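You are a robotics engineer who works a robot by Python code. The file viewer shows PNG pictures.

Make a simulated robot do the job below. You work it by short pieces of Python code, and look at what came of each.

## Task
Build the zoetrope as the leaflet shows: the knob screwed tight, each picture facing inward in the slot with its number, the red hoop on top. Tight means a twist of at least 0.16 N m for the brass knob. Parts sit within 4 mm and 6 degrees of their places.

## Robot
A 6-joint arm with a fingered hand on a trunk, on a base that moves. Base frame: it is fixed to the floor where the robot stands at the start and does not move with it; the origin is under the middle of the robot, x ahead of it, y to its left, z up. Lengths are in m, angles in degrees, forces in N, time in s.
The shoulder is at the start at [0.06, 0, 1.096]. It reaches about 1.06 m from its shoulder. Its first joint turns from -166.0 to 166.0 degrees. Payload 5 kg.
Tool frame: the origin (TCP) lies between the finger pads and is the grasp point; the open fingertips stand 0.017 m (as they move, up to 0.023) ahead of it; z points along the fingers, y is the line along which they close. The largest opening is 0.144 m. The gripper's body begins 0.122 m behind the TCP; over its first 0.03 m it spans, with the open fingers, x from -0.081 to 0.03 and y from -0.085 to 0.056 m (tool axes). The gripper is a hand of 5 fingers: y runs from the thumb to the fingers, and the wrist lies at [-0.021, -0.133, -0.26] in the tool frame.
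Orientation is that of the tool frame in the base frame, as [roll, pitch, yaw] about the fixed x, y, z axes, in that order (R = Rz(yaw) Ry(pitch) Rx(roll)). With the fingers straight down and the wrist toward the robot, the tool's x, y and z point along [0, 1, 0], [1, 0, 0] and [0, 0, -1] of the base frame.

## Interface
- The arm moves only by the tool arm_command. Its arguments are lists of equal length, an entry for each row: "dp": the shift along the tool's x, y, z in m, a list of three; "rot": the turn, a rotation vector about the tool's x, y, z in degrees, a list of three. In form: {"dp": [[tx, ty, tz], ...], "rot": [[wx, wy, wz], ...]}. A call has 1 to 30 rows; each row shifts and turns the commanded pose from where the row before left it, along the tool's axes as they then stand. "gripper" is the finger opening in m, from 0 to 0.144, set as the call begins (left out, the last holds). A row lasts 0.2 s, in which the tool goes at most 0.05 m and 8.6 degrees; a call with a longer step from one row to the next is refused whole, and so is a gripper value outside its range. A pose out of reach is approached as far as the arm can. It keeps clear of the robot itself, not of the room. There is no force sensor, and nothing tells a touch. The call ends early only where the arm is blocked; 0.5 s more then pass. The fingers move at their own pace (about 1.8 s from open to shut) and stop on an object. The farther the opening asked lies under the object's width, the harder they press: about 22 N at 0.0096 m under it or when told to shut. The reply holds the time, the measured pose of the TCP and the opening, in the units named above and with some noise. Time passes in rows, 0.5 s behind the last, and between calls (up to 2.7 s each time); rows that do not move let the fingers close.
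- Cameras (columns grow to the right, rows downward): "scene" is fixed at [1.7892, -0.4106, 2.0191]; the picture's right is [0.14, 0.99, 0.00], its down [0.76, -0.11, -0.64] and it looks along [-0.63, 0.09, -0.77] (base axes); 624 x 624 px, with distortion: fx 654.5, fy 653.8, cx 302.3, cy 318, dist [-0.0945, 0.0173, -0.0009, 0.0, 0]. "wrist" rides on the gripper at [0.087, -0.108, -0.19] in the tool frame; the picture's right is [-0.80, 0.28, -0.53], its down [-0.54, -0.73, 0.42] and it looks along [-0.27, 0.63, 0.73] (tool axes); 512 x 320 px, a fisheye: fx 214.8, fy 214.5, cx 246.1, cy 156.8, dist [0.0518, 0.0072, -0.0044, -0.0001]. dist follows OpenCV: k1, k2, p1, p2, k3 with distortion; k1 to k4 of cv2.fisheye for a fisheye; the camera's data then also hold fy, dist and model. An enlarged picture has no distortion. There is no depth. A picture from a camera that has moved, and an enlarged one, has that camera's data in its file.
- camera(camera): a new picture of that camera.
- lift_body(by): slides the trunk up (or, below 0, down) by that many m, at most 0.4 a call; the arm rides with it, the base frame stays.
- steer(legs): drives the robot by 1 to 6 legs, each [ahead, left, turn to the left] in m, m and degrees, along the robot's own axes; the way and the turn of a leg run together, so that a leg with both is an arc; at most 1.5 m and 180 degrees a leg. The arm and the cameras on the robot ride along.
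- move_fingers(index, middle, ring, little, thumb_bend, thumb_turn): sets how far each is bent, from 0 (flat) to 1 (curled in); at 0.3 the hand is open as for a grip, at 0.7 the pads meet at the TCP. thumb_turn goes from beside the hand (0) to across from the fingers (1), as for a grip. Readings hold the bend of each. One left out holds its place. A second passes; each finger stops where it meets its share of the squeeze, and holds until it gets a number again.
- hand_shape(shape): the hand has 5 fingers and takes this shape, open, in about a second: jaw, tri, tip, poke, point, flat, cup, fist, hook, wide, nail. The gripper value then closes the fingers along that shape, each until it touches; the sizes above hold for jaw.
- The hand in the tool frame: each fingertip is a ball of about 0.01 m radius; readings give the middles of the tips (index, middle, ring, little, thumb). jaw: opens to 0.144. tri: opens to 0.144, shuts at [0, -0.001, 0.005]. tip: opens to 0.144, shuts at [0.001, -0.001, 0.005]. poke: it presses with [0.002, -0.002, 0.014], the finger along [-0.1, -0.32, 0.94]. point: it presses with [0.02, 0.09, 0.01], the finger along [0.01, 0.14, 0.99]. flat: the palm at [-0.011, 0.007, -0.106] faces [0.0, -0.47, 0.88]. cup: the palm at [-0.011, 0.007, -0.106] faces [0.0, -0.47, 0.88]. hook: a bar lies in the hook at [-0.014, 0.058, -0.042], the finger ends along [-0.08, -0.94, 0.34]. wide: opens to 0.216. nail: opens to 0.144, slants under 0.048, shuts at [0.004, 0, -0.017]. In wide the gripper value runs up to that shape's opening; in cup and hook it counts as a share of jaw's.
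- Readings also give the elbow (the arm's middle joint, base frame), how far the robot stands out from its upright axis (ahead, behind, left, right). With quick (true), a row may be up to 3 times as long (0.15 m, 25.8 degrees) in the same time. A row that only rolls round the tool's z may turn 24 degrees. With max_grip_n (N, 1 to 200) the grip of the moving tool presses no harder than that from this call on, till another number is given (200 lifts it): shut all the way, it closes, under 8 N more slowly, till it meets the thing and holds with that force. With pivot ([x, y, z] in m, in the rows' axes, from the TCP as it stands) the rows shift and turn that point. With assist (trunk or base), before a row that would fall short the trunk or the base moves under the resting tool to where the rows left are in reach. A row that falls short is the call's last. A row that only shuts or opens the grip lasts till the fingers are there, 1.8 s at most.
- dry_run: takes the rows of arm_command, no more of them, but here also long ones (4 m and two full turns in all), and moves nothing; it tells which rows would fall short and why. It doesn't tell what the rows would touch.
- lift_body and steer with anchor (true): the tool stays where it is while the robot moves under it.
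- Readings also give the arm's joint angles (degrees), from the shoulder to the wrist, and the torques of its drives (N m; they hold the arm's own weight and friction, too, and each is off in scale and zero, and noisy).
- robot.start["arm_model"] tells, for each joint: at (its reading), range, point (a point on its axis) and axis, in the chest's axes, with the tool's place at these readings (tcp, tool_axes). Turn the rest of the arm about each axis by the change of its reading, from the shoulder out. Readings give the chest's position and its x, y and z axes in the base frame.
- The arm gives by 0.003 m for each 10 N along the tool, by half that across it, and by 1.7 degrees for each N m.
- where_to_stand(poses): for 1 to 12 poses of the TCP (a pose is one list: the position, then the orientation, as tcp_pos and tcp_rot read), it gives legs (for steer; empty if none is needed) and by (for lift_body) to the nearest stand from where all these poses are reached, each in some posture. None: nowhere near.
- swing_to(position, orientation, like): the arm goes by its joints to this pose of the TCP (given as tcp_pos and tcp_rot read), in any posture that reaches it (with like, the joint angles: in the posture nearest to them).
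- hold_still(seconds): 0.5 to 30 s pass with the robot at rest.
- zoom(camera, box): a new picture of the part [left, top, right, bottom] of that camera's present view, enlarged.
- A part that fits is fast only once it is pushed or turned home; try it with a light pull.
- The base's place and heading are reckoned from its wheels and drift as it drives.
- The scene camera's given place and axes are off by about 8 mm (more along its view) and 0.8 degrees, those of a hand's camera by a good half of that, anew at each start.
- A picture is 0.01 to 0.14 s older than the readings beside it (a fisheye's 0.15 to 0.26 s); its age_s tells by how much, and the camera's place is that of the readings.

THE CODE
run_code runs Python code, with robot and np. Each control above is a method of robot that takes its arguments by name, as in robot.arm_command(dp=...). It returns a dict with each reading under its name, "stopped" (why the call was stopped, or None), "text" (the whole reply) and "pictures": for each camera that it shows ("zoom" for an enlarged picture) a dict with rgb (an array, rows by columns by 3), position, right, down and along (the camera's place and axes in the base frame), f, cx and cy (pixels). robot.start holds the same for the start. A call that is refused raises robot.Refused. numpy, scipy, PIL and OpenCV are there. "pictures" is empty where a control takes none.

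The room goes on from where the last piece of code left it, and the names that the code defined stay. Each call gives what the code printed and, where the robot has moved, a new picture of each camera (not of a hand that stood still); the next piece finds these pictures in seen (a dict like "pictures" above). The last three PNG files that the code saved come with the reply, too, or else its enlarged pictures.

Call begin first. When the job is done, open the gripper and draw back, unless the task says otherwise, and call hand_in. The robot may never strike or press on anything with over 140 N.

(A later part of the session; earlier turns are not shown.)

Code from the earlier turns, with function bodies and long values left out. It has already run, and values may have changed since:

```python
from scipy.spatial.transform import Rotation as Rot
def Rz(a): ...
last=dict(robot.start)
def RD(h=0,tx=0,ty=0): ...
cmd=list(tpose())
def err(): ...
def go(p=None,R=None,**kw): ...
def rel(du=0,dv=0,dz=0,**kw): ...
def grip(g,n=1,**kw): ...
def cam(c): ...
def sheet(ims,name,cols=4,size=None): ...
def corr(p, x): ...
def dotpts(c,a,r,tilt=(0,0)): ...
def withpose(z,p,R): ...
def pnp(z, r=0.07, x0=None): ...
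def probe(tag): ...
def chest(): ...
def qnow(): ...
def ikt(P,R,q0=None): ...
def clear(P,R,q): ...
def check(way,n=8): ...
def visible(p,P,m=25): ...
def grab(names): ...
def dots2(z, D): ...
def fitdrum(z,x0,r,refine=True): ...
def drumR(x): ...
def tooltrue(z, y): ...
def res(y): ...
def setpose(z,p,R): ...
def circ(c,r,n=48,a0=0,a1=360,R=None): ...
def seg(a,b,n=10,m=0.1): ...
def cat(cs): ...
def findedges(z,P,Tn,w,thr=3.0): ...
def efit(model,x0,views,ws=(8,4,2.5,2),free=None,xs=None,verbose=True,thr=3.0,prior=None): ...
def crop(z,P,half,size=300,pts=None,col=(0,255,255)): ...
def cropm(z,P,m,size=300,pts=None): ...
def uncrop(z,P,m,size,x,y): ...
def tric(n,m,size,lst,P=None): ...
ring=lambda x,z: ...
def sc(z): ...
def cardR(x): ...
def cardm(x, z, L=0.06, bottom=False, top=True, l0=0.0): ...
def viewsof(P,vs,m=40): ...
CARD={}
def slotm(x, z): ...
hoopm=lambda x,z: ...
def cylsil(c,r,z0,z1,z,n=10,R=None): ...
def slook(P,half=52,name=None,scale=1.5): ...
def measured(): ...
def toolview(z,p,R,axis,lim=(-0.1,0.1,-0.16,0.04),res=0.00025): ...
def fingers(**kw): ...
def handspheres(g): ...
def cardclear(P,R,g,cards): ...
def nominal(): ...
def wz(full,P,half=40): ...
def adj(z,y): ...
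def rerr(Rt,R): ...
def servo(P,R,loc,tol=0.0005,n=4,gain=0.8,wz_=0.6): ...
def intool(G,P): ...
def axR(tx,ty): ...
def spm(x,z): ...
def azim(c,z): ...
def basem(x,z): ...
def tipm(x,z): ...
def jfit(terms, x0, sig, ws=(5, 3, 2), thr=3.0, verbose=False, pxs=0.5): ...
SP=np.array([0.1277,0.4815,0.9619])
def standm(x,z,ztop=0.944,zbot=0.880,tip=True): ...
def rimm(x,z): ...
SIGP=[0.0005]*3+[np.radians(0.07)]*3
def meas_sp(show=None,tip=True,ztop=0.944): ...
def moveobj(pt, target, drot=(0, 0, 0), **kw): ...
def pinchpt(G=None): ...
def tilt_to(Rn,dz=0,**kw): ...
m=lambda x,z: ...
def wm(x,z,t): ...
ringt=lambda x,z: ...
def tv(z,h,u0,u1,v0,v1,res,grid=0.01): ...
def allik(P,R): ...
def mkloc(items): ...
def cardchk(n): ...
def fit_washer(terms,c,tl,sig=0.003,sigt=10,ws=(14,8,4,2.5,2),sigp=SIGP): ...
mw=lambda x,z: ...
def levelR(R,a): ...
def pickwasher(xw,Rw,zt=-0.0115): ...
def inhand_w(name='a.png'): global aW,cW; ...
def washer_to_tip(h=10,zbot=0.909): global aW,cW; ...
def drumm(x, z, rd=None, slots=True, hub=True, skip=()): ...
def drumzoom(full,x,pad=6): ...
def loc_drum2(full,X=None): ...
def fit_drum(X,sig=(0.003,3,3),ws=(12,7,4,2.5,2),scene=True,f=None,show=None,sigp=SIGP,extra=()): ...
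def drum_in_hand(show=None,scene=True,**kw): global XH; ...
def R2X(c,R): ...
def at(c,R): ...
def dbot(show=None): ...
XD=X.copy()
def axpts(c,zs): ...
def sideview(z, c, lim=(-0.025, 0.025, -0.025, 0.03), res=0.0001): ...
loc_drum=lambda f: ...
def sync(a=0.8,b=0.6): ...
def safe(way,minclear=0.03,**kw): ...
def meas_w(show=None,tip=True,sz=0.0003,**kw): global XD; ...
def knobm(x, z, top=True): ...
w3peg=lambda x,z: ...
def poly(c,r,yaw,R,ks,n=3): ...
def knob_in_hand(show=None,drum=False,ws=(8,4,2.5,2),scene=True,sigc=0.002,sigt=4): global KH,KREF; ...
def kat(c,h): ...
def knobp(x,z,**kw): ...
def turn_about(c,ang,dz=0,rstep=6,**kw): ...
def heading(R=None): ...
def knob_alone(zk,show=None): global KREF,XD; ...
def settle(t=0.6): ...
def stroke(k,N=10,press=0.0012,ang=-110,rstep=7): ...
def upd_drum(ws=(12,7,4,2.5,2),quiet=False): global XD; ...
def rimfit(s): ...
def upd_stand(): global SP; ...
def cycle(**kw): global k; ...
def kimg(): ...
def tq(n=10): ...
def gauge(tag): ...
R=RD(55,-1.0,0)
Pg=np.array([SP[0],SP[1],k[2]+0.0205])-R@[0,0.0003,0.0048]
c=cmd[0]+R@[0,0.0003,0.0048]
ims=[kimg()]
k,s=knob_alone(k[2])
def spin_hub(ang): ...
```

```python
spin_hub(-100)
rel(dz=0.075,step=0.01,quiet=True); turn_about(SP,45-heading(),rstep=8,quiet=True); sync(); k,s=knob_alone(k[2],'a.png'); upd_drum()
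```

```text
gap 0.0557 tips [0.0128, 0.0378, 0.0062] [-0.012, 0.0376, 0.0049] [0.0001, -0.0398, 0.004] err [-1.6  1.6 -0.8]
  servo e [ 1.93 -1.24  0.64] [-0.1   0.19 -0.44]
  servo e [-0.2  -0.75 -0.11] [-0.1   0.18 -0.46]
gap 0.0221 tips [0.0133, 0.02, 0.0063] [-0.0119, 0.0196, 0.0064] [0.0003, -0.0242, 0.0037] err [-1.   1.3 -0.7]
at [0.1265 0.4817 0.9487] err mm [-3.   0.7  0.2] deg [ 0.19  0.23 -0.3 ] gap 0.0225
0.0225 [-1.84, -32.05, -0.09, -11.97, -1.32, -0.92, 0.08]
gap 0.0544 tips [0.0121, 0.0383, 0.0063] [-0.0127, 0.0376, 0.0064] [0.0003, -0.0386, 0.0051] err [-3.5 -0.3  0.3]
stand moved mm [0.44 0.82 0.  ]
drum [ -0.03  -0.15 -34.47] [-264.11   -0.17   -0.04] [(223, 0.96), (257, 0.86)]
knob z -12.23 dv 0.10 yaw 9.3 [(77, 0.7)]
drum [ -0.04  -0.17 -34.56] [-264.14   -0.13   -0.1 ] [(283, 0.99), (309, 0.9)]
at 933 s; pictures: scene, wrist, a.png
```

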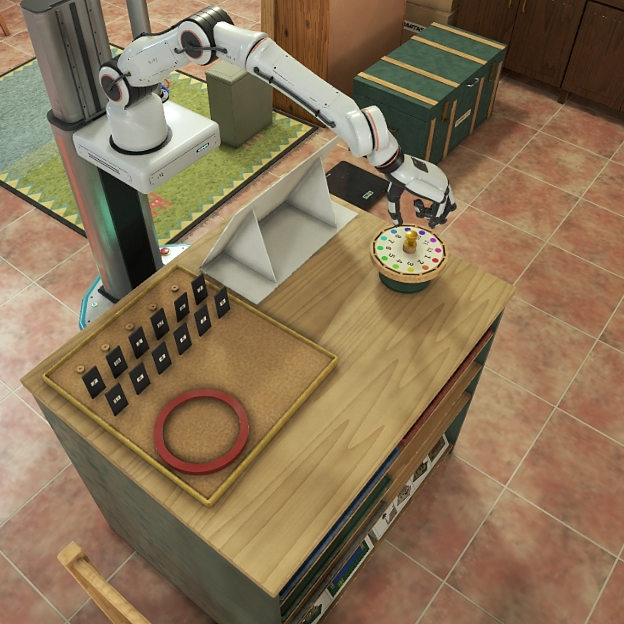

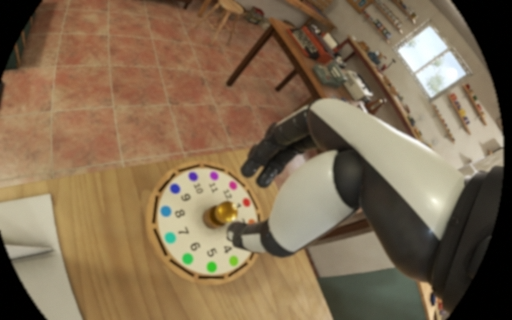

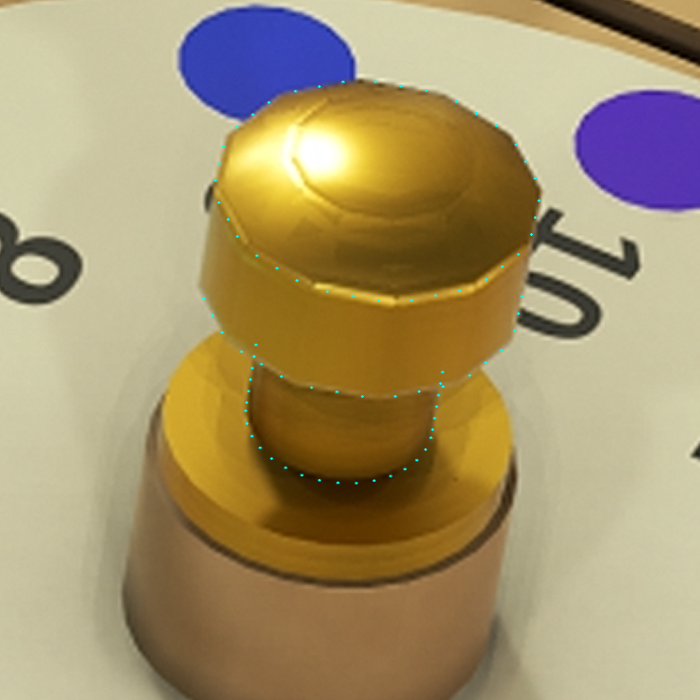

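```python
LEFT=dict(CARD)
TXC=-3.0
def card_pick(n,depth=0.012,N=14):
    global CH
    x=CARD[n]; foot=x[:3]+cardR(x)@[0,0,-0.077]; R=RD(2.4,TXC,0)
    c=np.array([foot[0],foot[1]-0.0004,x[2]-depth]); Pg=c-R@[0,-0.0003,0.0046]
    near=sorted(LEFT,key=lambda m:np.linalg.norm(CARD[m][:2]-x[:2]-[-0.02,0]))[:3]
    def loc(full):
        terms=[]
        for m in near:
            if visible(full,CARD[m][:3]-[0,0,0.04],30) or m==n: terms.append((wz(full,CARD[m][:3]-[0,0,0.04],42),lambda xx,z,m=m:cardm(CARD[m],z,L=0.068)))
        xx,q=jfit(terms,np.zeros(6),SIGP,ws=(7,4,2)); o=adj(full,xx); o['q']=q; return o
    p=cmd[0]
    way=[]
    if p[0]<0.45: way+=[([p[0],p[1],1.08],None),([0.40,0.50,1.08],RD(5)),([0.62,0.42,1.07],RD(2))]
    way+=[([max(Pg[0],0.60),Pg[1]+0.03,1.04],R),(Pg+[0,0,0.07],R)]
    safe(way,gripper=0.028,quiet=True,step=0.035)
    go(Pg+[0,0,0.034],R,step=0.012,quiet=True)
    servo(Pg+[0,0,0.034],R,loc,tol=0.0015,n=2)
    rel(dz=-0.034,step=0.007,quiet=True); f=servo(Pg,R,loc,tol=0.0007,n=3)
    grip(0.0,6,max_grip_n=N); settle(0.5); G=nominal()['tp']
    rel(dz=0.016,step=0.002,quiet=True); rel(dz=0.03,step=0.008,quiet=True); settle(0.5)
    print('gap',last['finger_gap'],last['fingertips'],'err',err())
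    CH=(intool((Pg,R),[c[0],c[1],x[2]]),R.T@Rz(2.4))
    del LEFT[n]
card_pick(1)
f=nominal(); p,R=f['tp']; c=p+R@CH[0]; z=wz(f,c-[0,0,0.04],45); s=slook(c-[0,0,0.04],30)
xc=np.r_[c,2.4,0,0,0.0378,0.0039]
sheet([cropm(v,c-[0,0,0.04],0.06,700,cardm(xc,v,L=0.082,bottom=True)[0]) for v in (z,s)],'a.png',2)
```

```text
servo e [ 0.6  -1.38 -2.47] [ 0.01  0.04 -0.21]
  servo e [-0.3   0.8  -0.31] [-0.04  0.09 -0.25]
  servo e [-0.17  0.46  2.41] [-0.05  0.04 -0.29]
  servo e [ 0.12 -0.63  0.42] [-0.08  0.03 -0.3 ]
gap 0.001 tips [0.0117, 0.0086, 0.0063] [-0.0125, 0.0092, 0.0053] [0.0001, -0.0129, 0.0042] err [-0.7  1.8 -1.2]
gap 0.001 [[0.0117, 0.0086, 0.0063], [-0.0125, 0.0092, 0.0053], [-0.0361, -0.0077, -0.0913], [-0.0519, -0.009, -0.0999], [0.0001, -0.0129, 0.0042]] err (array([0.0003, 0.001 , 0.0002]), array([-0.004 ,  0.0999, -0.2   ]))
at 952 s; pictures: scene, wrist, a.png
```

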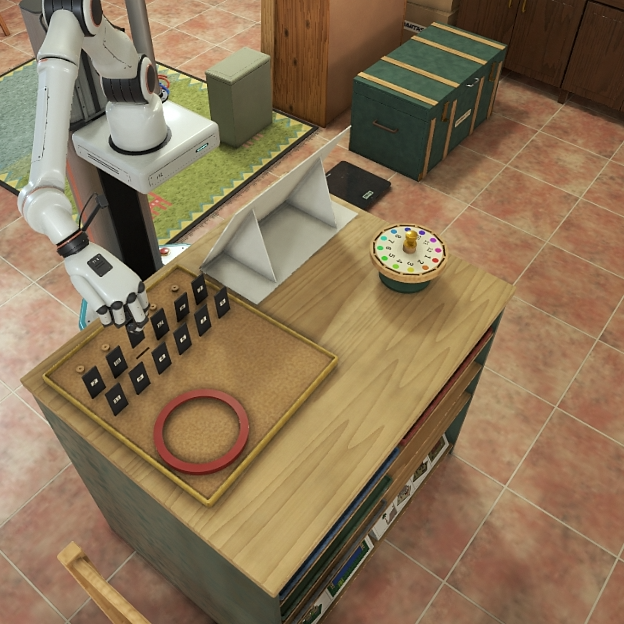

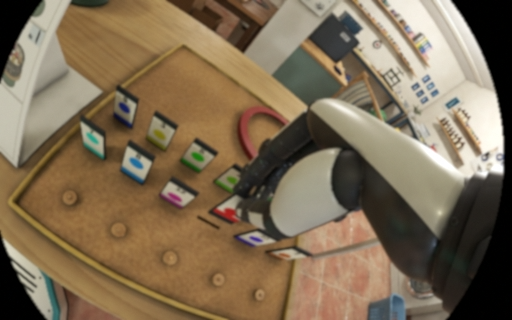

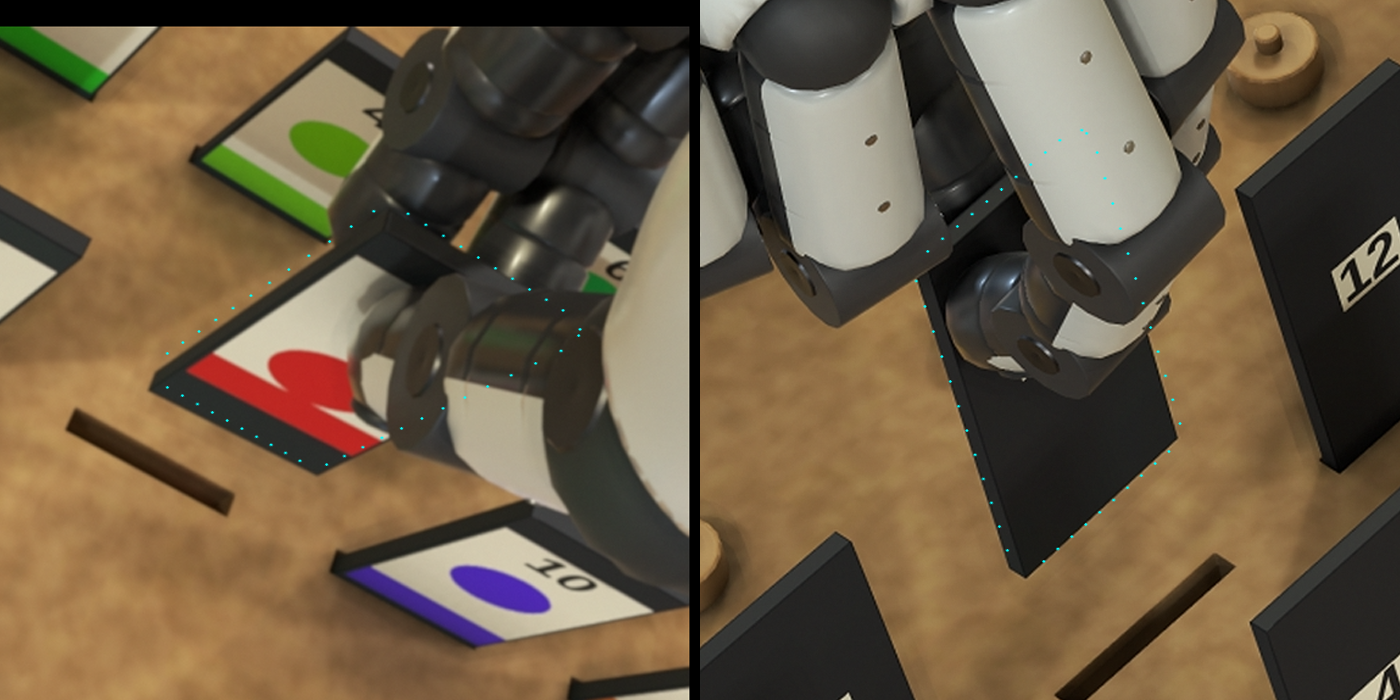

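```python
CW_,CT_=0.0379,0.0039
def cardb(x,z,L=0.085,pic=(0.018,0.012,0.076),lmax=0.055,lmin=0.0,bottom=True):
    # x: bottom centre(3), yaw, lean, roll
    R=cardR(x); c=np.array(x[:3]); w,t=CW_/2,CT_/2
    cs=np.array([[-w,-t,0],[w,-t,0],[w,t,0],[-w,t,0]])
    o=z.get('_o'); o=R.T@(z['position']-c) if o is None else o
    d=cs[:,:2]-o[:2]; m=-o[:2]; an=np.arctan2(m[0]*d[:,1]-m[1]*d[:,0],d@m); E=[]
    wrist='tp' in z
    for i in (an.argmin(),an.argmax()):
        hi=(L-0.002 if cs[i,0]<0 else 0.022) if wrist else lmax
        if hi>lmin+0.004: E.append(seg(cs[i]+[0,0,lmin],cs[i]+[0,0,hi],16 if hi>0.04 else 7,0.04))
    if bottom:
        i=0 if o[1]<0 else 2; E.append(seg(cs[i],cs[(i+1)%4],14,0.06))
        i=1 if o[0]>0 else 3; E.append(seg(cs[i],cs[(i+1)%4],2,0.35))
    if wrist:
        a,b0,b1=pic
        E+=[seg([-a,-t,b0+0.012],[-a,-t,b1],12,0.04),seg([-a,-t,b0],[a,-t,b0],10,0.06),seg([-a,-t,b1],[-a+0.012,-t,b1],4,0.15)]
    P,Tn=cat(E); return c+P@R.T,Tn@R.T
m=lambda x,z:cardb(x[6:12],z,x[12],x[13:16])
x,q=jfit([(z,m),(s,m)],np.r_[np.zeros(6),c-[0,0.001,0.084],2.4,0,0,0.084,0.018,0.012,0.076],SIGP+[0.003]*3+[3,3,3,0,0.001,0.004,0.004],ws=(12,8,4,2.5,2)); print(x[6:],q)
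za=adj(z,x[:6]); tt=np.r_[x[6:9]+cardR(x[6:12])@[0,0,0.084],x[9:12],0.0378,0.0039]
xt_=efit(lambda y,v:seg(x[6:9]+cardR(x[6:12])@[-0.018,0.00195,y[0]],x[6:9]+cardR(x[6:12])@[0.0,0.00195,y[0]],10),[0.084],[za],ws=(6,3),thr=1.5)
sheet([cropm(v,c-[0,0,0.045],0.05,700,m(x,v)[0]) for v in (za,s)],'a.png',2)
```

```text
[ 0.7148  0.1662  0.8932  4.2651 -0.2369 -0.3948  0.084   0.018   0.0141  0.0746] [(63, 1.0), (41, 1.0)]
fit [0.0839] med|r| 0.24 inl 0.80 n 10
at 952 s; pictures: a.png
```

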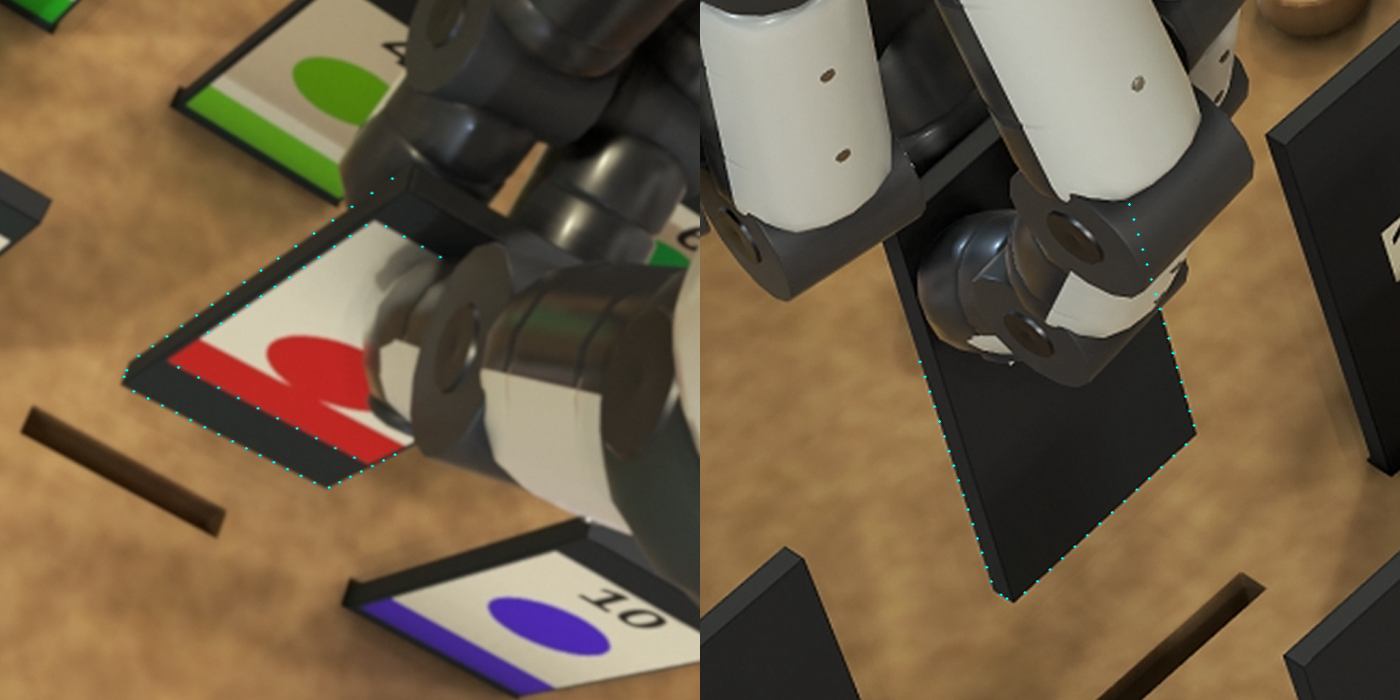

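```python
PIC=(0.018,0.0141,0.0746); LC=0.084
G=za['tp']; CH=(intool(G,x[6:9]),G[1].T@cardR(x[6:12])); print(CH)
PLACED={}
def R2C(c,R):
    y,p_,r=Rot.from_matrix(R).as_euler('ZXY',degrees=True); return np.r_[c,y,p_,r]
def slotpose(n,X=None,depth=0):
    X=XD if X is None else X
    R=axR(X[4],X[5])@Rz(X[3]-30*(n-1)); return X[:3]+R@[0.084,0,-0.0005-depth],R@Rz(-90)
def hidden(z,P,cards,G=None,mar=0.002):
    o=z['position']; D=P-o; h=np.zeros(len(P),bool)
    for c,R in cards:
        ol=R.T@(o-c); Dl=D@R; lo=np.array([-0.019-mar,-0.002-mar,0.0]); hi=np.array([0.019+mar,0.002+mar,LC+mar])
        with np.errstate(divide='ignore',invalid='ignore'):
            t0=(lo-ol)/Dl;t1=(hi-ol)/Dl
        tn=np.minimum(t0,t1).max(1);tf=np.maximum(t0,t1).min(1); h|=(tn<tf)&(tn<0.999)&(tf>0)
    S=[np.r_[SP[:2],zz,0.017] for zz in (0.935,0.945,0.97)]
    if G is not None:
        for a,b,r in [((0,-0.013,0.004),(0,-0.03,-0.026),0.014),((0,-0.03,-0.026),(0,-0.045,-0.073),0.016),((0.005,-0.045,-0.085),(0.005,-0.045,-0.13),0.028),((0.012,0.009,0.005),(0.014,0.04,-0.043),0.013),((-0.012,0.009,0.005),(-0.017,0.04,-0.043),0.013),((0.014,0.04,-0.043),(0.016,0.045,-0.115),0.014),((-0.017,0.04,-0.043),(-0.017,0.045,-0.115),0.014),((-0.045,0.025,-0.05),(-0.04,-0.012,-0.055),0.014),((-0.07,0.012,-0.064),(-0.06,-0.014,-0.068),0.014),((-0.045,0.025,-0.06),(-0.045,0.0,-0.13),0.035)]:
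            for s_ in np.linspace(0,1,5): S.append(np.r_[G[0]+G[1]@(np.array(a)*(1-s_)+np.array(b)*s_),r])
    S=np.array(S); Ln=np.linalg.norm(D,axis=1); Dn=D/Ln[:,None]; t=Dn@(S[:,:3]-o).T
    d2=((S[:,:3]-o)**2).sum(1)[None]-t**2; h|=((d2<S[:,3]**2)&(t<Ln[:,None]-0.003)).any(1)
    return h
def masked(model,x0,z,cards,G,extra=None):
    P,_=model(x0,z); k=~hidden(z,P,cards,G)
    if extra is not None: k&=extra(P)
    def m(x,v):
        P,Tn=model(x,v); return P[k],Tn[k]
    return m
def placed_boxes(X=None): return [slotpose(n,X,0.013) for n in PLACED]
def meas_card(n,show=None,inslot=False,ws=(8,4,2.5,2),sigc=(0.002,3),quiet=False):
    global XD,CH
    settle(0.5); f=nominal(); G=f['tp']; C0=R2C(G[0]+G[1]@CH[0],G[1]@CH[1]); held=[(C0[:3],cardR(C0))]
    z=wz(f,C0[:3]+[0,0,0.025],42); zd=drumzoom(f,XD); s=slook((C0[:3]+XD[:3]*[1,1,0]+[0,0,C0[2]])/2+[0,0,0.005],52)
    x0=np.r_[np.zeros(6),C0,XD]; pb=placed_boxes(); terms=[]
    for v in (z,s): v['_o']=cardR(C0).T@(v['position']-C0[:3])
    mc=lambda x,v:cardb(x[6:12],v,LC,PIC,bottom=not inslot,lmin=(max(0,XD[2]-C0[2])+0.002 if inslot else 0)); md=lambda x,v:drumm(x[12:18],v)
    for v in (z,s): terms.append((v,masked(mc,x0,v,pb,G,(lambda P:P[:,2]>XD[2]+0.001) if inslot else None)))
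    for v in (z,zd,s): terms.append((v,masked(md,x0,v,pb+held,G)))
    x,q=jfit(terms,x0,[0.0007]*3+[np.radians(0.1)]*3+[sigc[0]]*3+[sigc[1]]*3+[0.0006]*2+[0.0003,1.5,0.4,0.4],ws=ws,thr=4)
    G=adj(z,x[:6])['tp']; C=x[6:12]; XD=x[12:18].copy(); CH=(intool(G,C[:3]),G[1].T@cardR(C))
    c,Rs=slotpose(n); d=Rs.T@(C[:3]-c); a=R2C(d,Rs.T@cardR(C))
    if not quiet: print('card%d in slot frame: tang %.2f rad %.2f up %.2f | yaw %.1f lean %.1f roll %.1f | drum %.2f'%(n,*(d*1000),*a[3:],XD[3]),'tool',(CH[0]*1000).round(1),[b for a_,b in q],'cmd-true z %.1f'%((cmd[0]-G[0])[2]*1000))
    if show: sheet([cropm(v,C[:3]+[0,0,0.015],0.05,650,np.r_[terms[i][1](x,v)[0],terms[j][1](x,v)[0]]) for v,i,j in ((adj(z,x[:6]),0,2),(s,1,4))],show,2)
    return C,a,G
def hand_for(n,tang,rad,up,X=None):
    c,Rs=slotpose(n,X); R=Rs@CH[1].T; return c+Rs@[tang,rad,up]-R@CH[0],R
def card_to_slot(n,tang=0.004):
    p=cmd[0]; Ph,R=hand_for(n,tang,0,0.088 if PLACED else 0.06)
    safe([([p[0],p[1],1.045],None),([max(p[0],0.62),0.30,1.06],None),([0.58,0.46,1.07],R),([0.36,0.54,Ph[2]],R),(Ph,R)],step=0.028,quiet=True)
    go(*hand_for(n,tang,0,0.03),step=0.012,quiet=True); sync()
card_to_slot(1); C,a,G=meas_card(1,'a.png'); print(last['joint angles'])
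```

```text
(array([-0.0012, -0.0052,  0.0753]), array([[-0.9993,  0.0367,  0.0101],
       [ 0.0372,  0.9978,  0.0541],
       [-0.008 ,  0.0544, -0.9985]]))
card1 in slot frame: tang 5.61 rad 1.37 up 30.09 | yaw -0.0 lean 0.3 roll 0.2 | drum -264.01 tool [-0.9 -4.8 75.8] [1.0, 0.97, 0.62, 1.0, 0.96] cmd-true z 0.3
[-8.9, 57.1, 0.0, 43.6, -16.4, 45.6, -4.0]
at 962 s; pictures: scene, wrist, a.png
```

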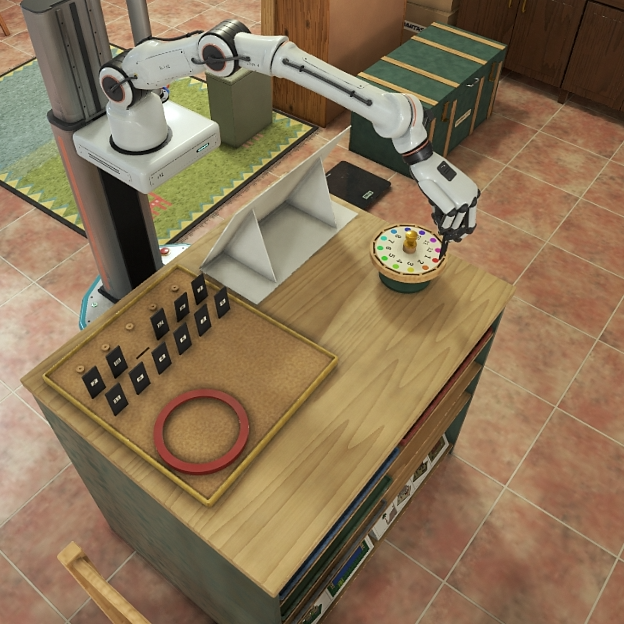

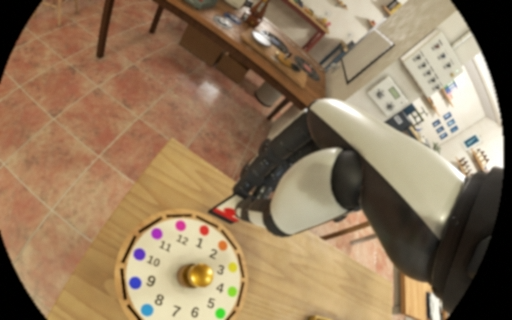

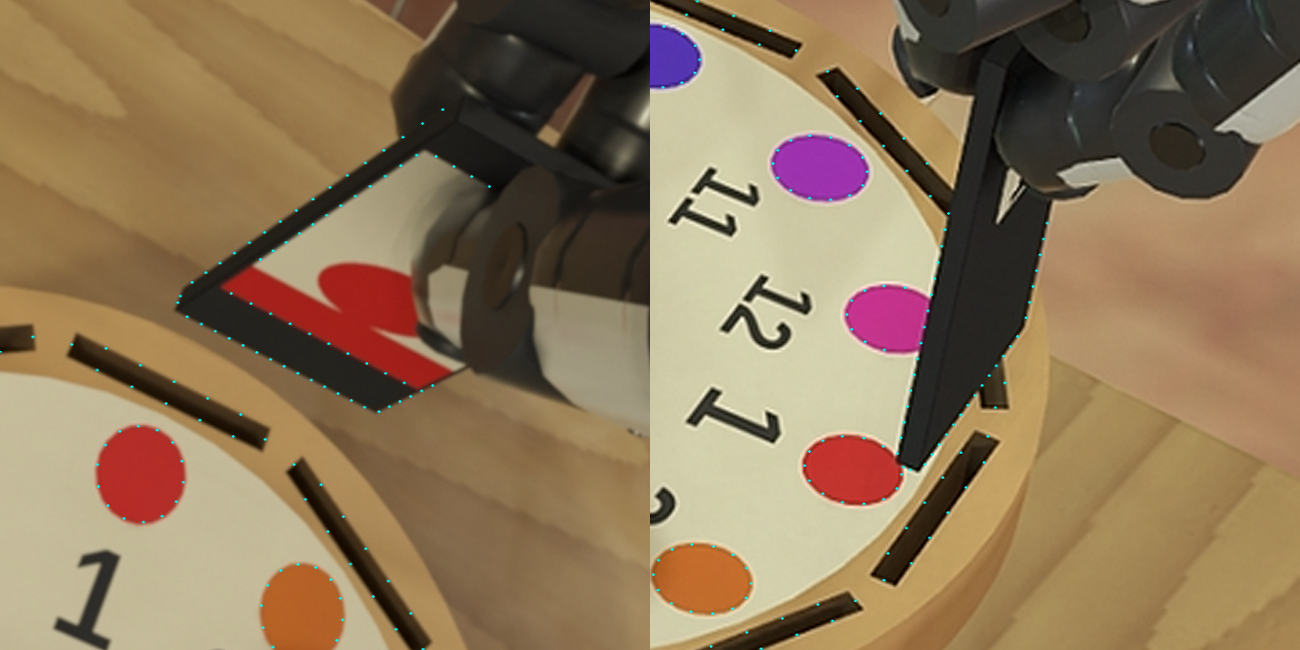

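```python
def card_move(n,a,tang=0,rad=0,up=None,gain=1.0,rot=0.0,step=0.004,roll=0):
    c,Rs=slotpose(n); cur=c+Rs@a[:3]; tg=np.array([tang,rad,a[2] if up is None else up]); d=(tg-a[:3])*[gain,gain,1]
    dR=Rs@(cardR([0,0,0,0,0,roll])@cardR(a).T)@Rs.T; rv=Rot.from_matrix(dR).as_rotvec()*rot
    return moveobj(cur,cur+Rs@d,np.degrees(rv),step=step,quiet=True)
card_move(1,a,up=0.009,rot=1); C,a,G=meas_card(1,ws=(5,3,2))
for up in (0.006,0.004,0.0025,0.0015):
    card_move(1,a,up=up,gain=0.8); C,a,G=meas_card(1,'a.png',ws=(4,2.5,2))
```

```text
card1 in slot frame: tang 0.76 rad -1.04 up 10.55 | yaw -0.0 lean -0.1 roll -0.0 | drum -264.06 tool [-0.8 -4.8 75.6] [1.0, 1.0, 0.59, 1.0, 0.93] cmd-true z -1.0
card1 in slot frame: tang -0.62 rad -0.04 up 6.46 | yaw 0.0 lean -0.1 roll -0.0 | drum -264.06 tool [-0.8 -4.8 75.6] [1.0, 0.97, 0.63, 0.99, 0.93] cmd-true z -1.6
card1 in slot frame: tang -0.44 rad 0.18 up 3.62 | yaw 0.0 lean -0.3 roll 0.1 | drum -264.07 tool [-0.8 -4.8 75.8] [1.0, 0.97, 0.58, 1.0, 0.92] cmd-true z -1.4
card1 in slot frame: tang 0.29 rad -0.28 up 2.12 | yaw 0.0 lean -0.2 roll 0.0 | drum -264.06 tool [-0.8 -4.8 75.7] [1.0, 0.97, 0.58, 1.0, 0.91] cmd-true z -0.9
card1 in slot frame: tang 0.44 rad 0.60 up 0.66 | yaw -0.2 lean -0.3 roll 0.1 | drum -264.11 tool [-1.2 -4.4 76.9] [1.0, 0.97, 0.53, 0.99, 0.81] cmd-true z -0.8
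at 968 s; pictures: scene, wrist, a.png
```

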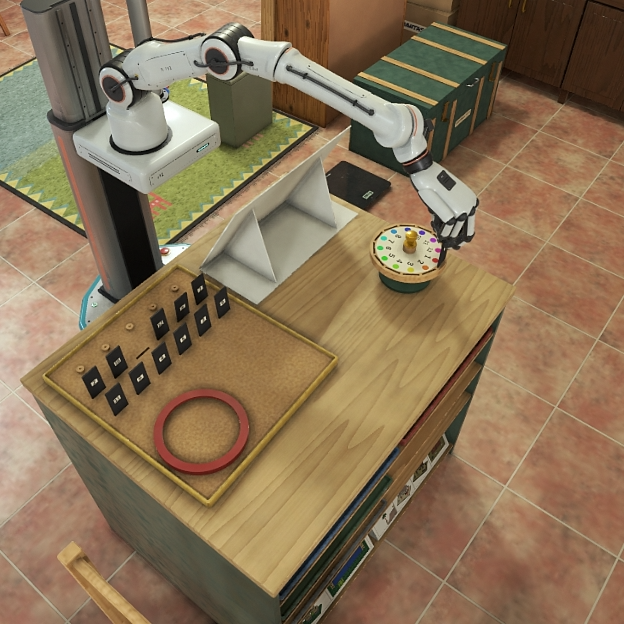

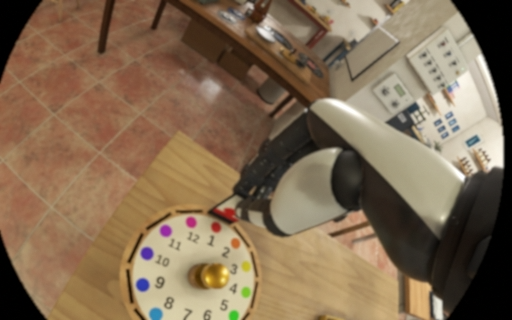

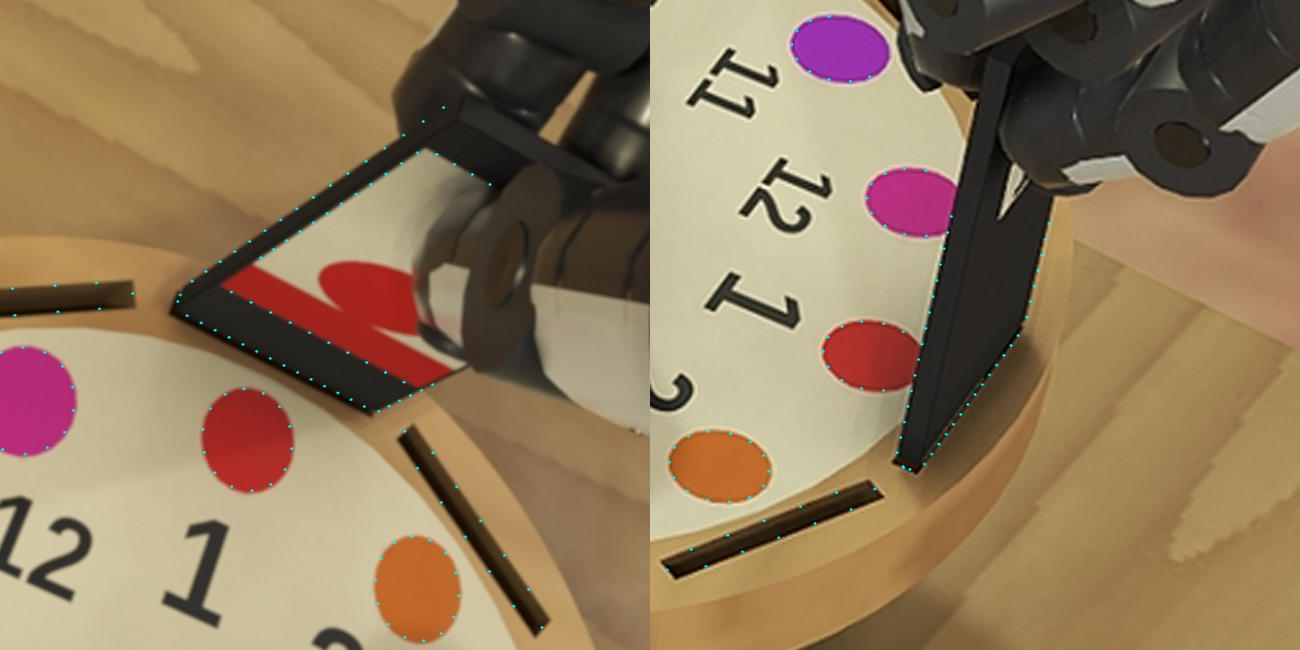

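```python
CH=(np.array([-0.0008,-0.0048,0.0757]),CH[1])
C,a,G=meas_card(1,inslot=True,ws=(4,2.5,2),sigc=(0.001,2))
card_move(1,a,up=-0.003,gain=0.6,step=0.001); C,a,G=meas_card(1,'a.png',inslot=True,ws=(5,3,2)); print(last['joint torques'])
```

```text
card1 in slot frame: tang 0.22 rad 0.42 up 1.43 | yaw -0.1 lean -0.2 roll -0.0 | drum -264.07 tool [-1.  -4.6 76.2] [1.0, 1.0, 0.59, 0.99, 0.89] cmd-true z -0.7
card1 in slot frame: tang 0.13 rad 0.14 up -2.38 | yaw 0.7 lean -0.0 roll 0.4 | drum -263.81 tool [-0.3 -4.5 76. ] [1.0, 1.0, 0.59, 0.98, 0.85] cmd-true z -1.1
[0.4, -34.82, 0.25, -13.0, -0.14, -1.94, 0.14]
at 970 s; pictures: scene, wrist, a.png
```

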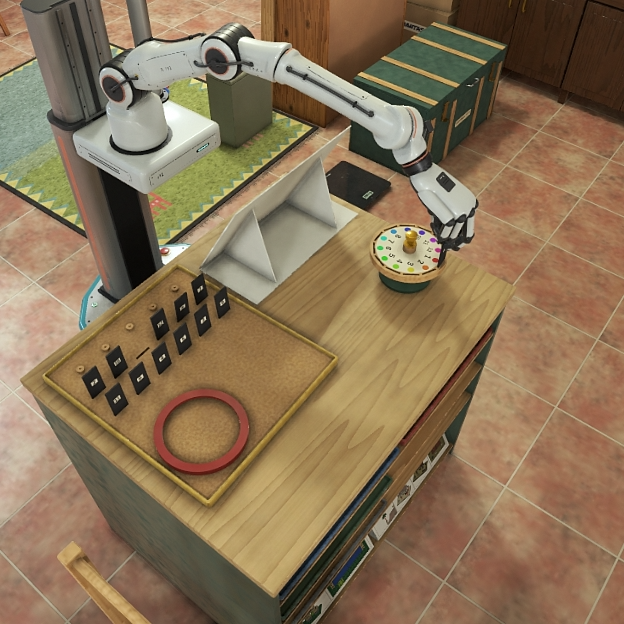

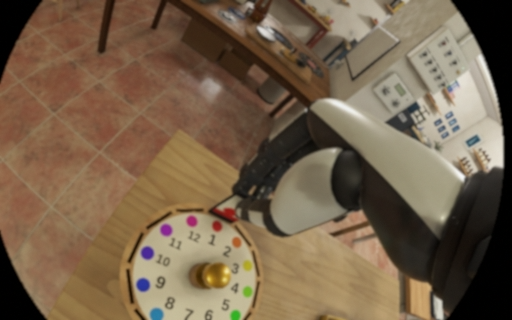

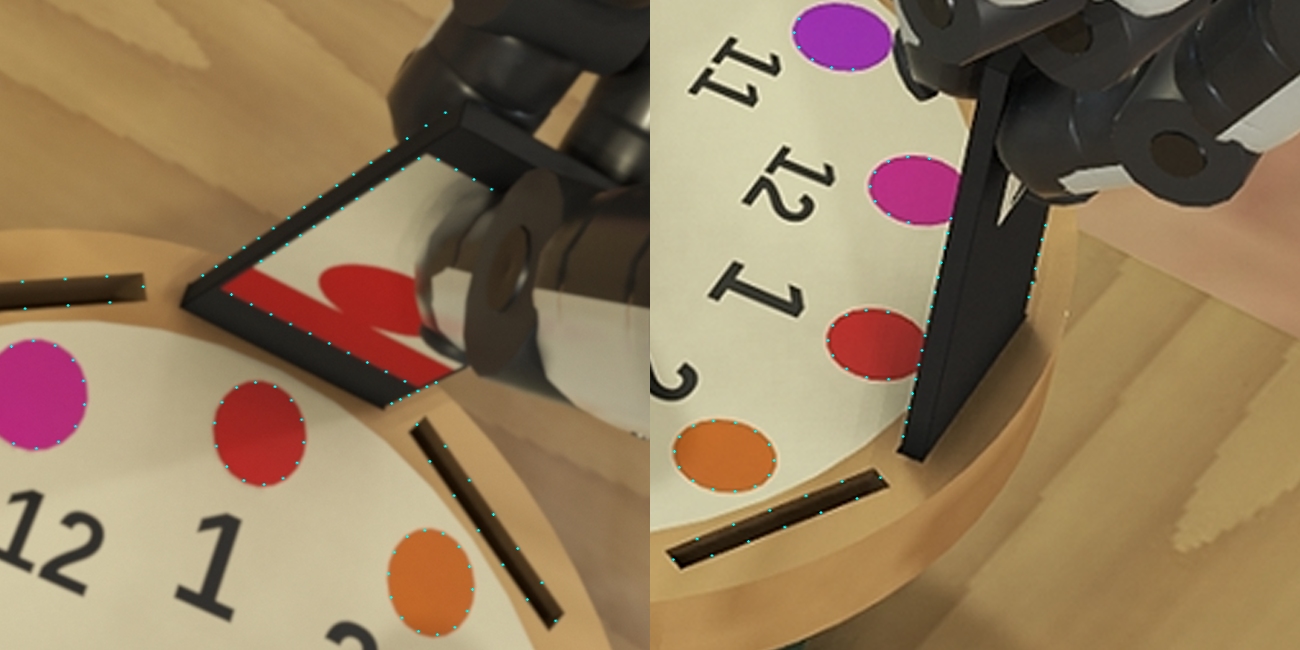

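```python
for i in range(6):
    u0=a[2]; rel(dz=-0.003,step=0.001,quiet=True); C,a,G=meas_card(1,'a.png',inslot=True,ws=(5,3,2)); print('   tilt',XD[4:].round(2),last['joint torques'][1],last['finger_gap'])
    if (cmd[0]-G[0])[2]<-0.0032 or a[2]-u0>-0.0008: break
```

```text
card1 in slot frame: tang 0.13 rad 0.04 up -6.68 | yaw 0.5 lean -0.3 roll 0.4 | drum -263.79 tool [-0.3 -5.  75.8] [1.0, 1.0, 0.53, 0.99, 0.85] cmd-true z 0.2
   tilt [-0.13 -0.12] -34.93 0.0001
card1 in slot frame: tang 0.48 rad -0.07 up -8.52 | yaw 0.2 lean -0.1 roll 0.3 | drum -263.87 tool [-0.4 -4.8 75.5] [1.0, 0.95, 0.52, 0.99, 0.88] cmd-true z -0.7
   tilt [-0.16 -0.12] -33.89 0.0006
card1 in slot frame: tang 0.54 rad 0.04 up -11.62 | yaw 0.3 lean -0.5 roll 0.3 | drum -263.98 tool [-0.5 -5.2 75.6] [1.0, 1.0, 0.53, 0.99, 0.9] cmd-true z -0.9
   tilt [-0.11 -0.07] -34.82 0.0006
card1 in slot frame: tang 0.38 rad 0.01 up -13.24 | yaw -0.4 lean -0.0 roll 0.1 | drum -263.54 tool [-1.1 -5.8 76.2] [1.0, 1.0, 0.48, 0.99, 0.87] cmd-true z -1.7
   tilt [-0.98 -0.33] -33.7 0.0
card1 in slot frame: tang 0.57 rad 0.04 up -13.45 | yaw -0.1 lean 0.3 roll 0.1 | drum -264.00 tool [-1.1 -6.3 76.1] [1.0, 1.0, 0.48, 0.99, 0.9] cmd-true z -3.5
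   tilt [-1.7  -0.31] -31.82 0.0
at 977 s; pictures: scene, wrist, a.png
```

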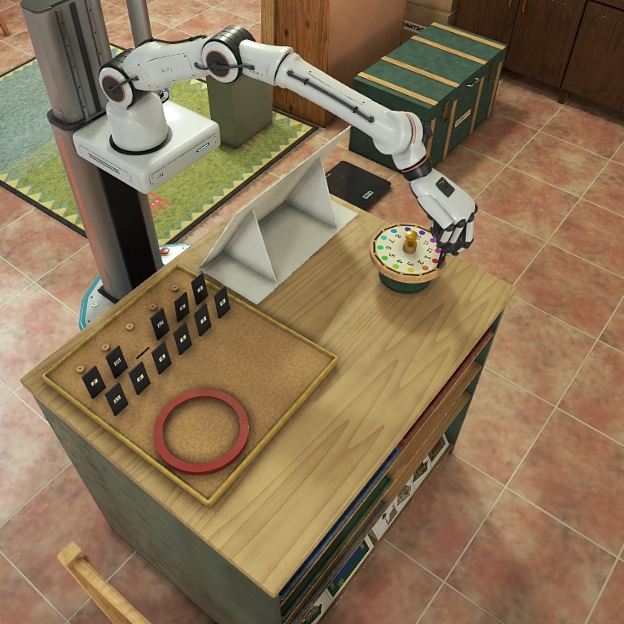

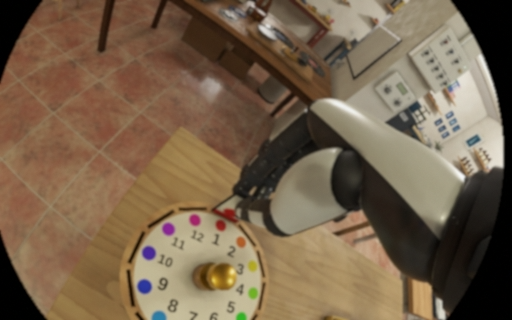

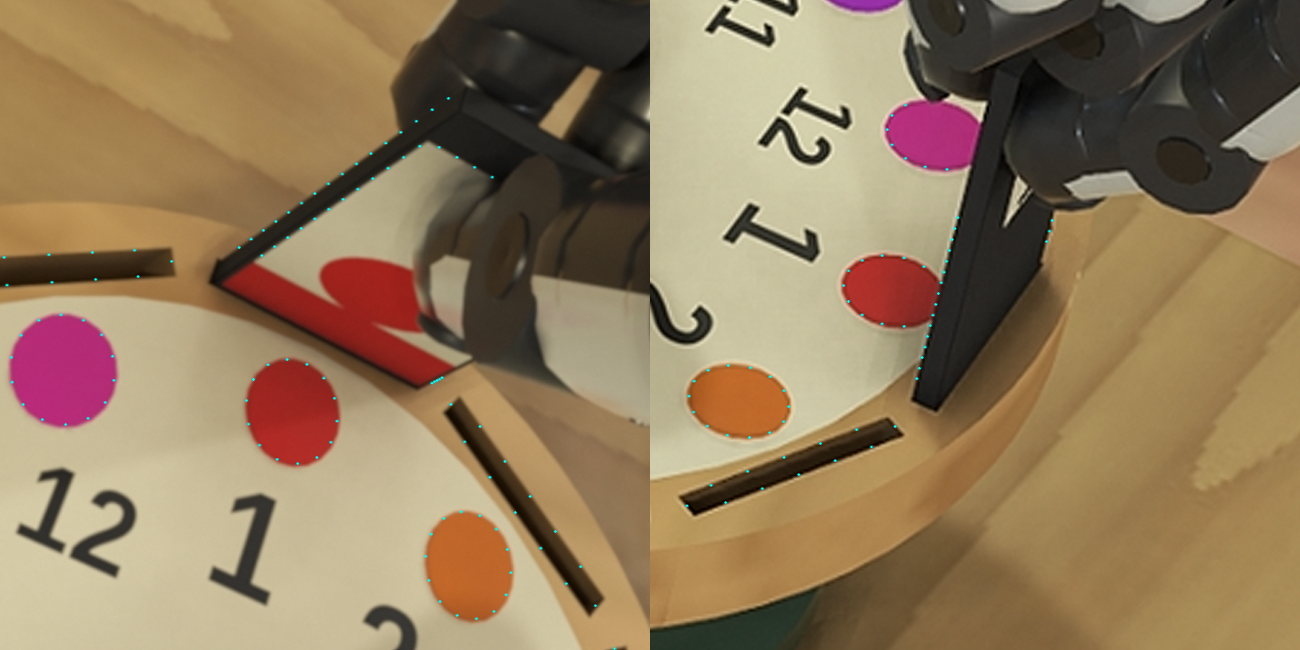

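```python
for dz in (0.003,0.002,0.002,0.002):
    rel(dz=dz,step=0.001,quiet=True); C,a,G=meas_card(1,inslot=True,ws=(8,5,3,2)); print('   tilt',XD[4:].round(2),'z',XD[2].round(4),last['joint torques'][1])
```

```text
card1 in slot frame: tang 0.55 rad 0.12 up -13.27 | yaw 0.1 lean 0.7 roll 0.1 | drum -264.38 tool [-0.8 -5.4 75.9] [1.0, 1.0, 0.51, 0.99, 0.9] cmd-true z -0.7
   tilt [-1.55 -0.16] z 0.9274 -33.89
card1 in slot frame: tang 0.51 rad 0.21 up -13.50 | yaw -0.2 lean 0.1 roll 0.3 | drum -263.58 tool [-0.6 -5.2 76.3] [1.0, 1.0, 0.53, 0.99, 0.85] cmd-true z 0.3
   tilt [-0.86 -0.02] z 0.9272 -34.47
card1 in slot frame: tang 0.48 rad 0.11 up -11.82 | yaw 0.6 lean -0.5 roll 0.3 | drum -263.68 tool [-0.6 -5.3 75.7] [1.0, 1.0, 0.53, 0.98, 0.88] cmd-true z 0.1
   tilt [-0.06 -0.07] z 0.9273 -34.67
card1 in slot frame: tang 0.43 rad 0.01 up -10.10 | yaw 0.6 lean -0.6 roll 0.3 | drum -263.57 tool [-0.6 -5.5 75.5] [1.0, 1.0, 0.56, 0.99, 0.88] cmd-true z 0.5
   tilt [ 0.06 -0.08] z 0.9271 -35.1
at 982 s; pictures: scene, wrist, 1844_zoom.png, 1845_zoom.png, 1846_zoom.png
```

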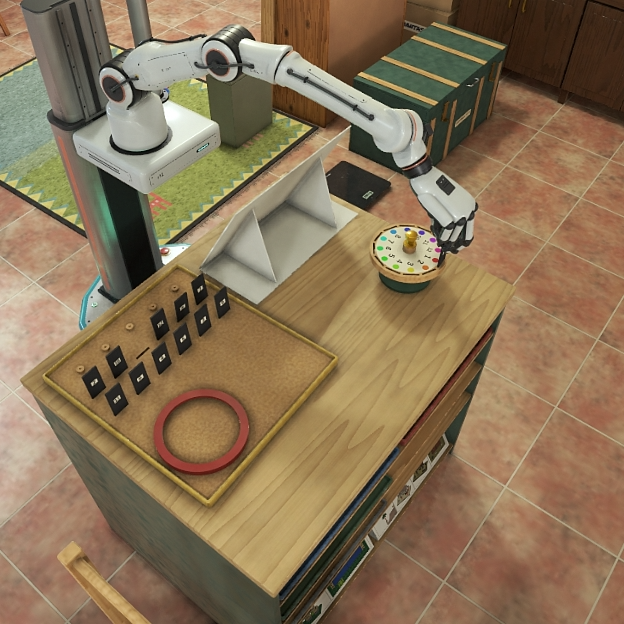

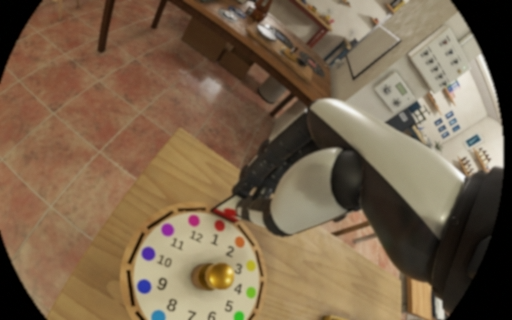

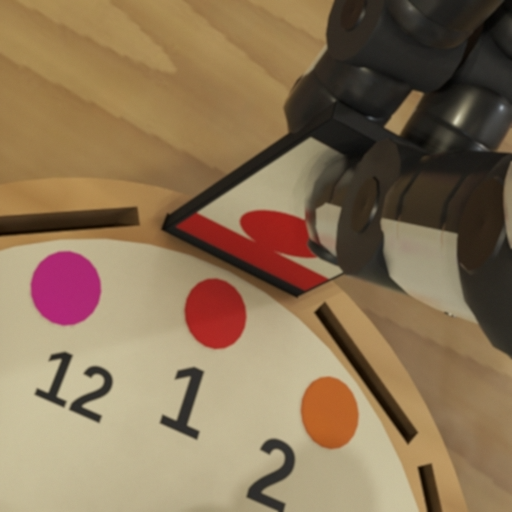

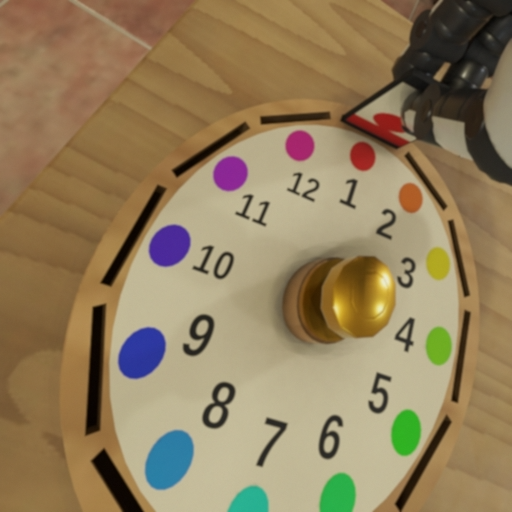

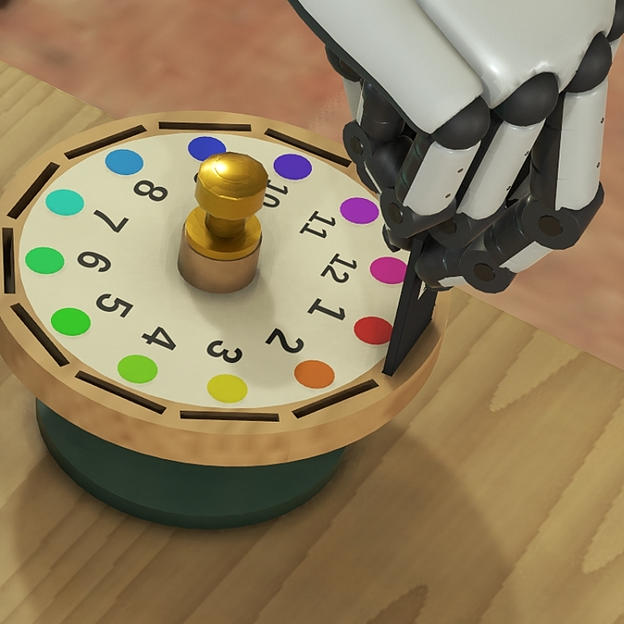

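```python
import inspect
rel(dz=-0.0035,step=0.001)
C,a,G=meas_card(1,show='c1.png',inslot=True)
```

```text
at [0.1182 0.5683 0.9901] err mm [0.3 1.4 0.8] deg [-0.06 -0.06 -0.11] gap 0.0
card1 in slot frame: tang 0.44 rad -0.04 up -11.85 | yaw 0.4 lean -1.1 roll 0.1 | drum -263.35 tool [-0.9 -6.4 75.3] [1.0, 1.0, 0.56, 0.99, 0.9] cmd-true z -0.7
at 984 s; pictures: scene, wrist, c1.png
```

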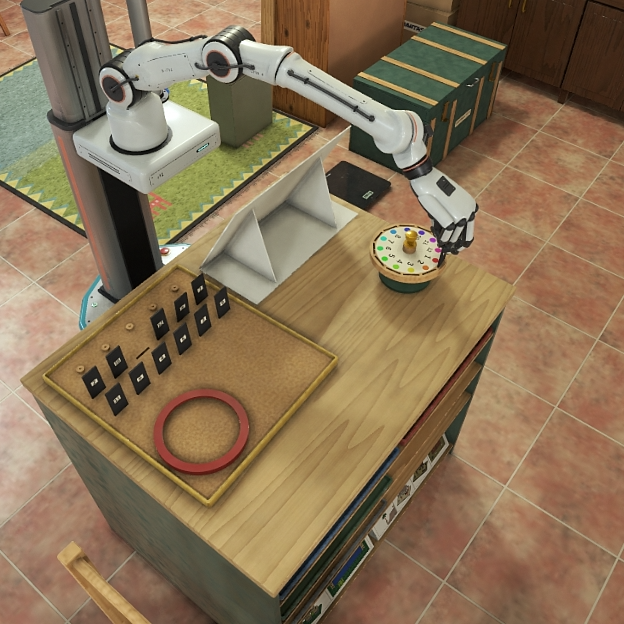

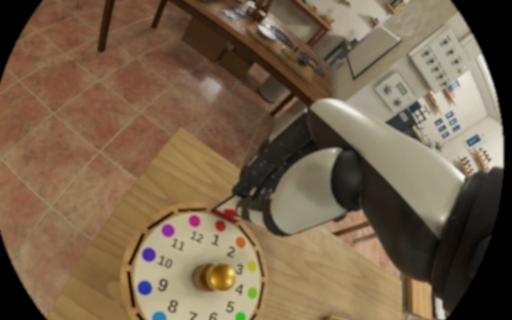

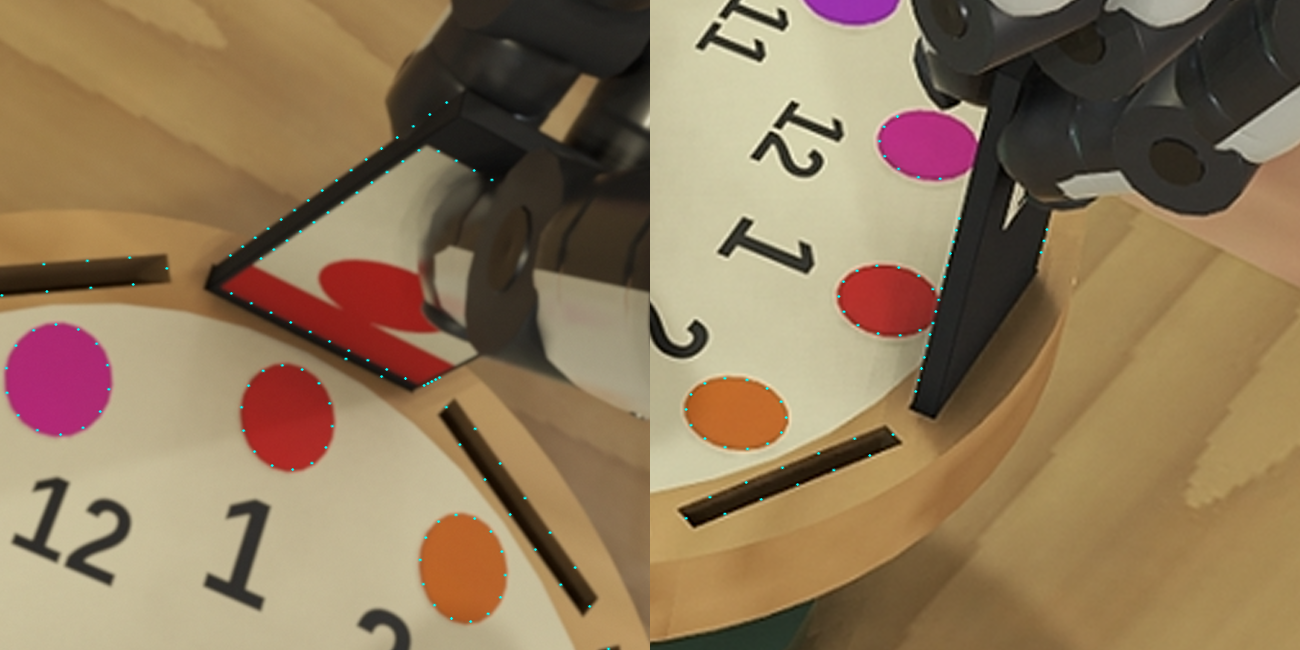

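```python
rel(dz=-0.001,step=0.001)
c=XD[:3].copy(); ang=90-(XD[3]%360-30)
print(ang, check([(c+Rz(ang)@(cmd[0]-c),Rz(ang)@cmd[1])]))
turn_about(c,ang,rstep=3)
XD[3]+=ang
C,a,G=meas_card(1,show='c1.png',inslot=True); print(XD)
```

```text
at [0.1186 0.5684 0.9893] err mm [0.6 1.4 1. ] deg [ 0.04 -0.05 -0.11] gap 0.0
23.35407667834187 {'clear': np.float64(0.116), 'ikerr': np.float64(0.0), 'j5': 41, 'q': array([ -8.,  62.,  40.,   7.,  48., -42.])}
at [0.0852 0.555  0.9898] err mm [ 0.1 -0.9  1.5] deg [0.15 0.01 0.13] gap 0.0
card1 in slot frame: tang 0.22 rad -0.06 up -14.57 | yaw 0.5 lean 0.1 roll 0.9 | drum -239.63 tool [-0.1 -4.9 77.2] [0.98, 0.8, 0.47, 0.99, 0.93] cmd-true z -1.0
[   0.1285    0.4819    0.9273 -239.6314   -0.1242   -0.0814]
at 987 s; pictures: scene, wrist, c1.png
```

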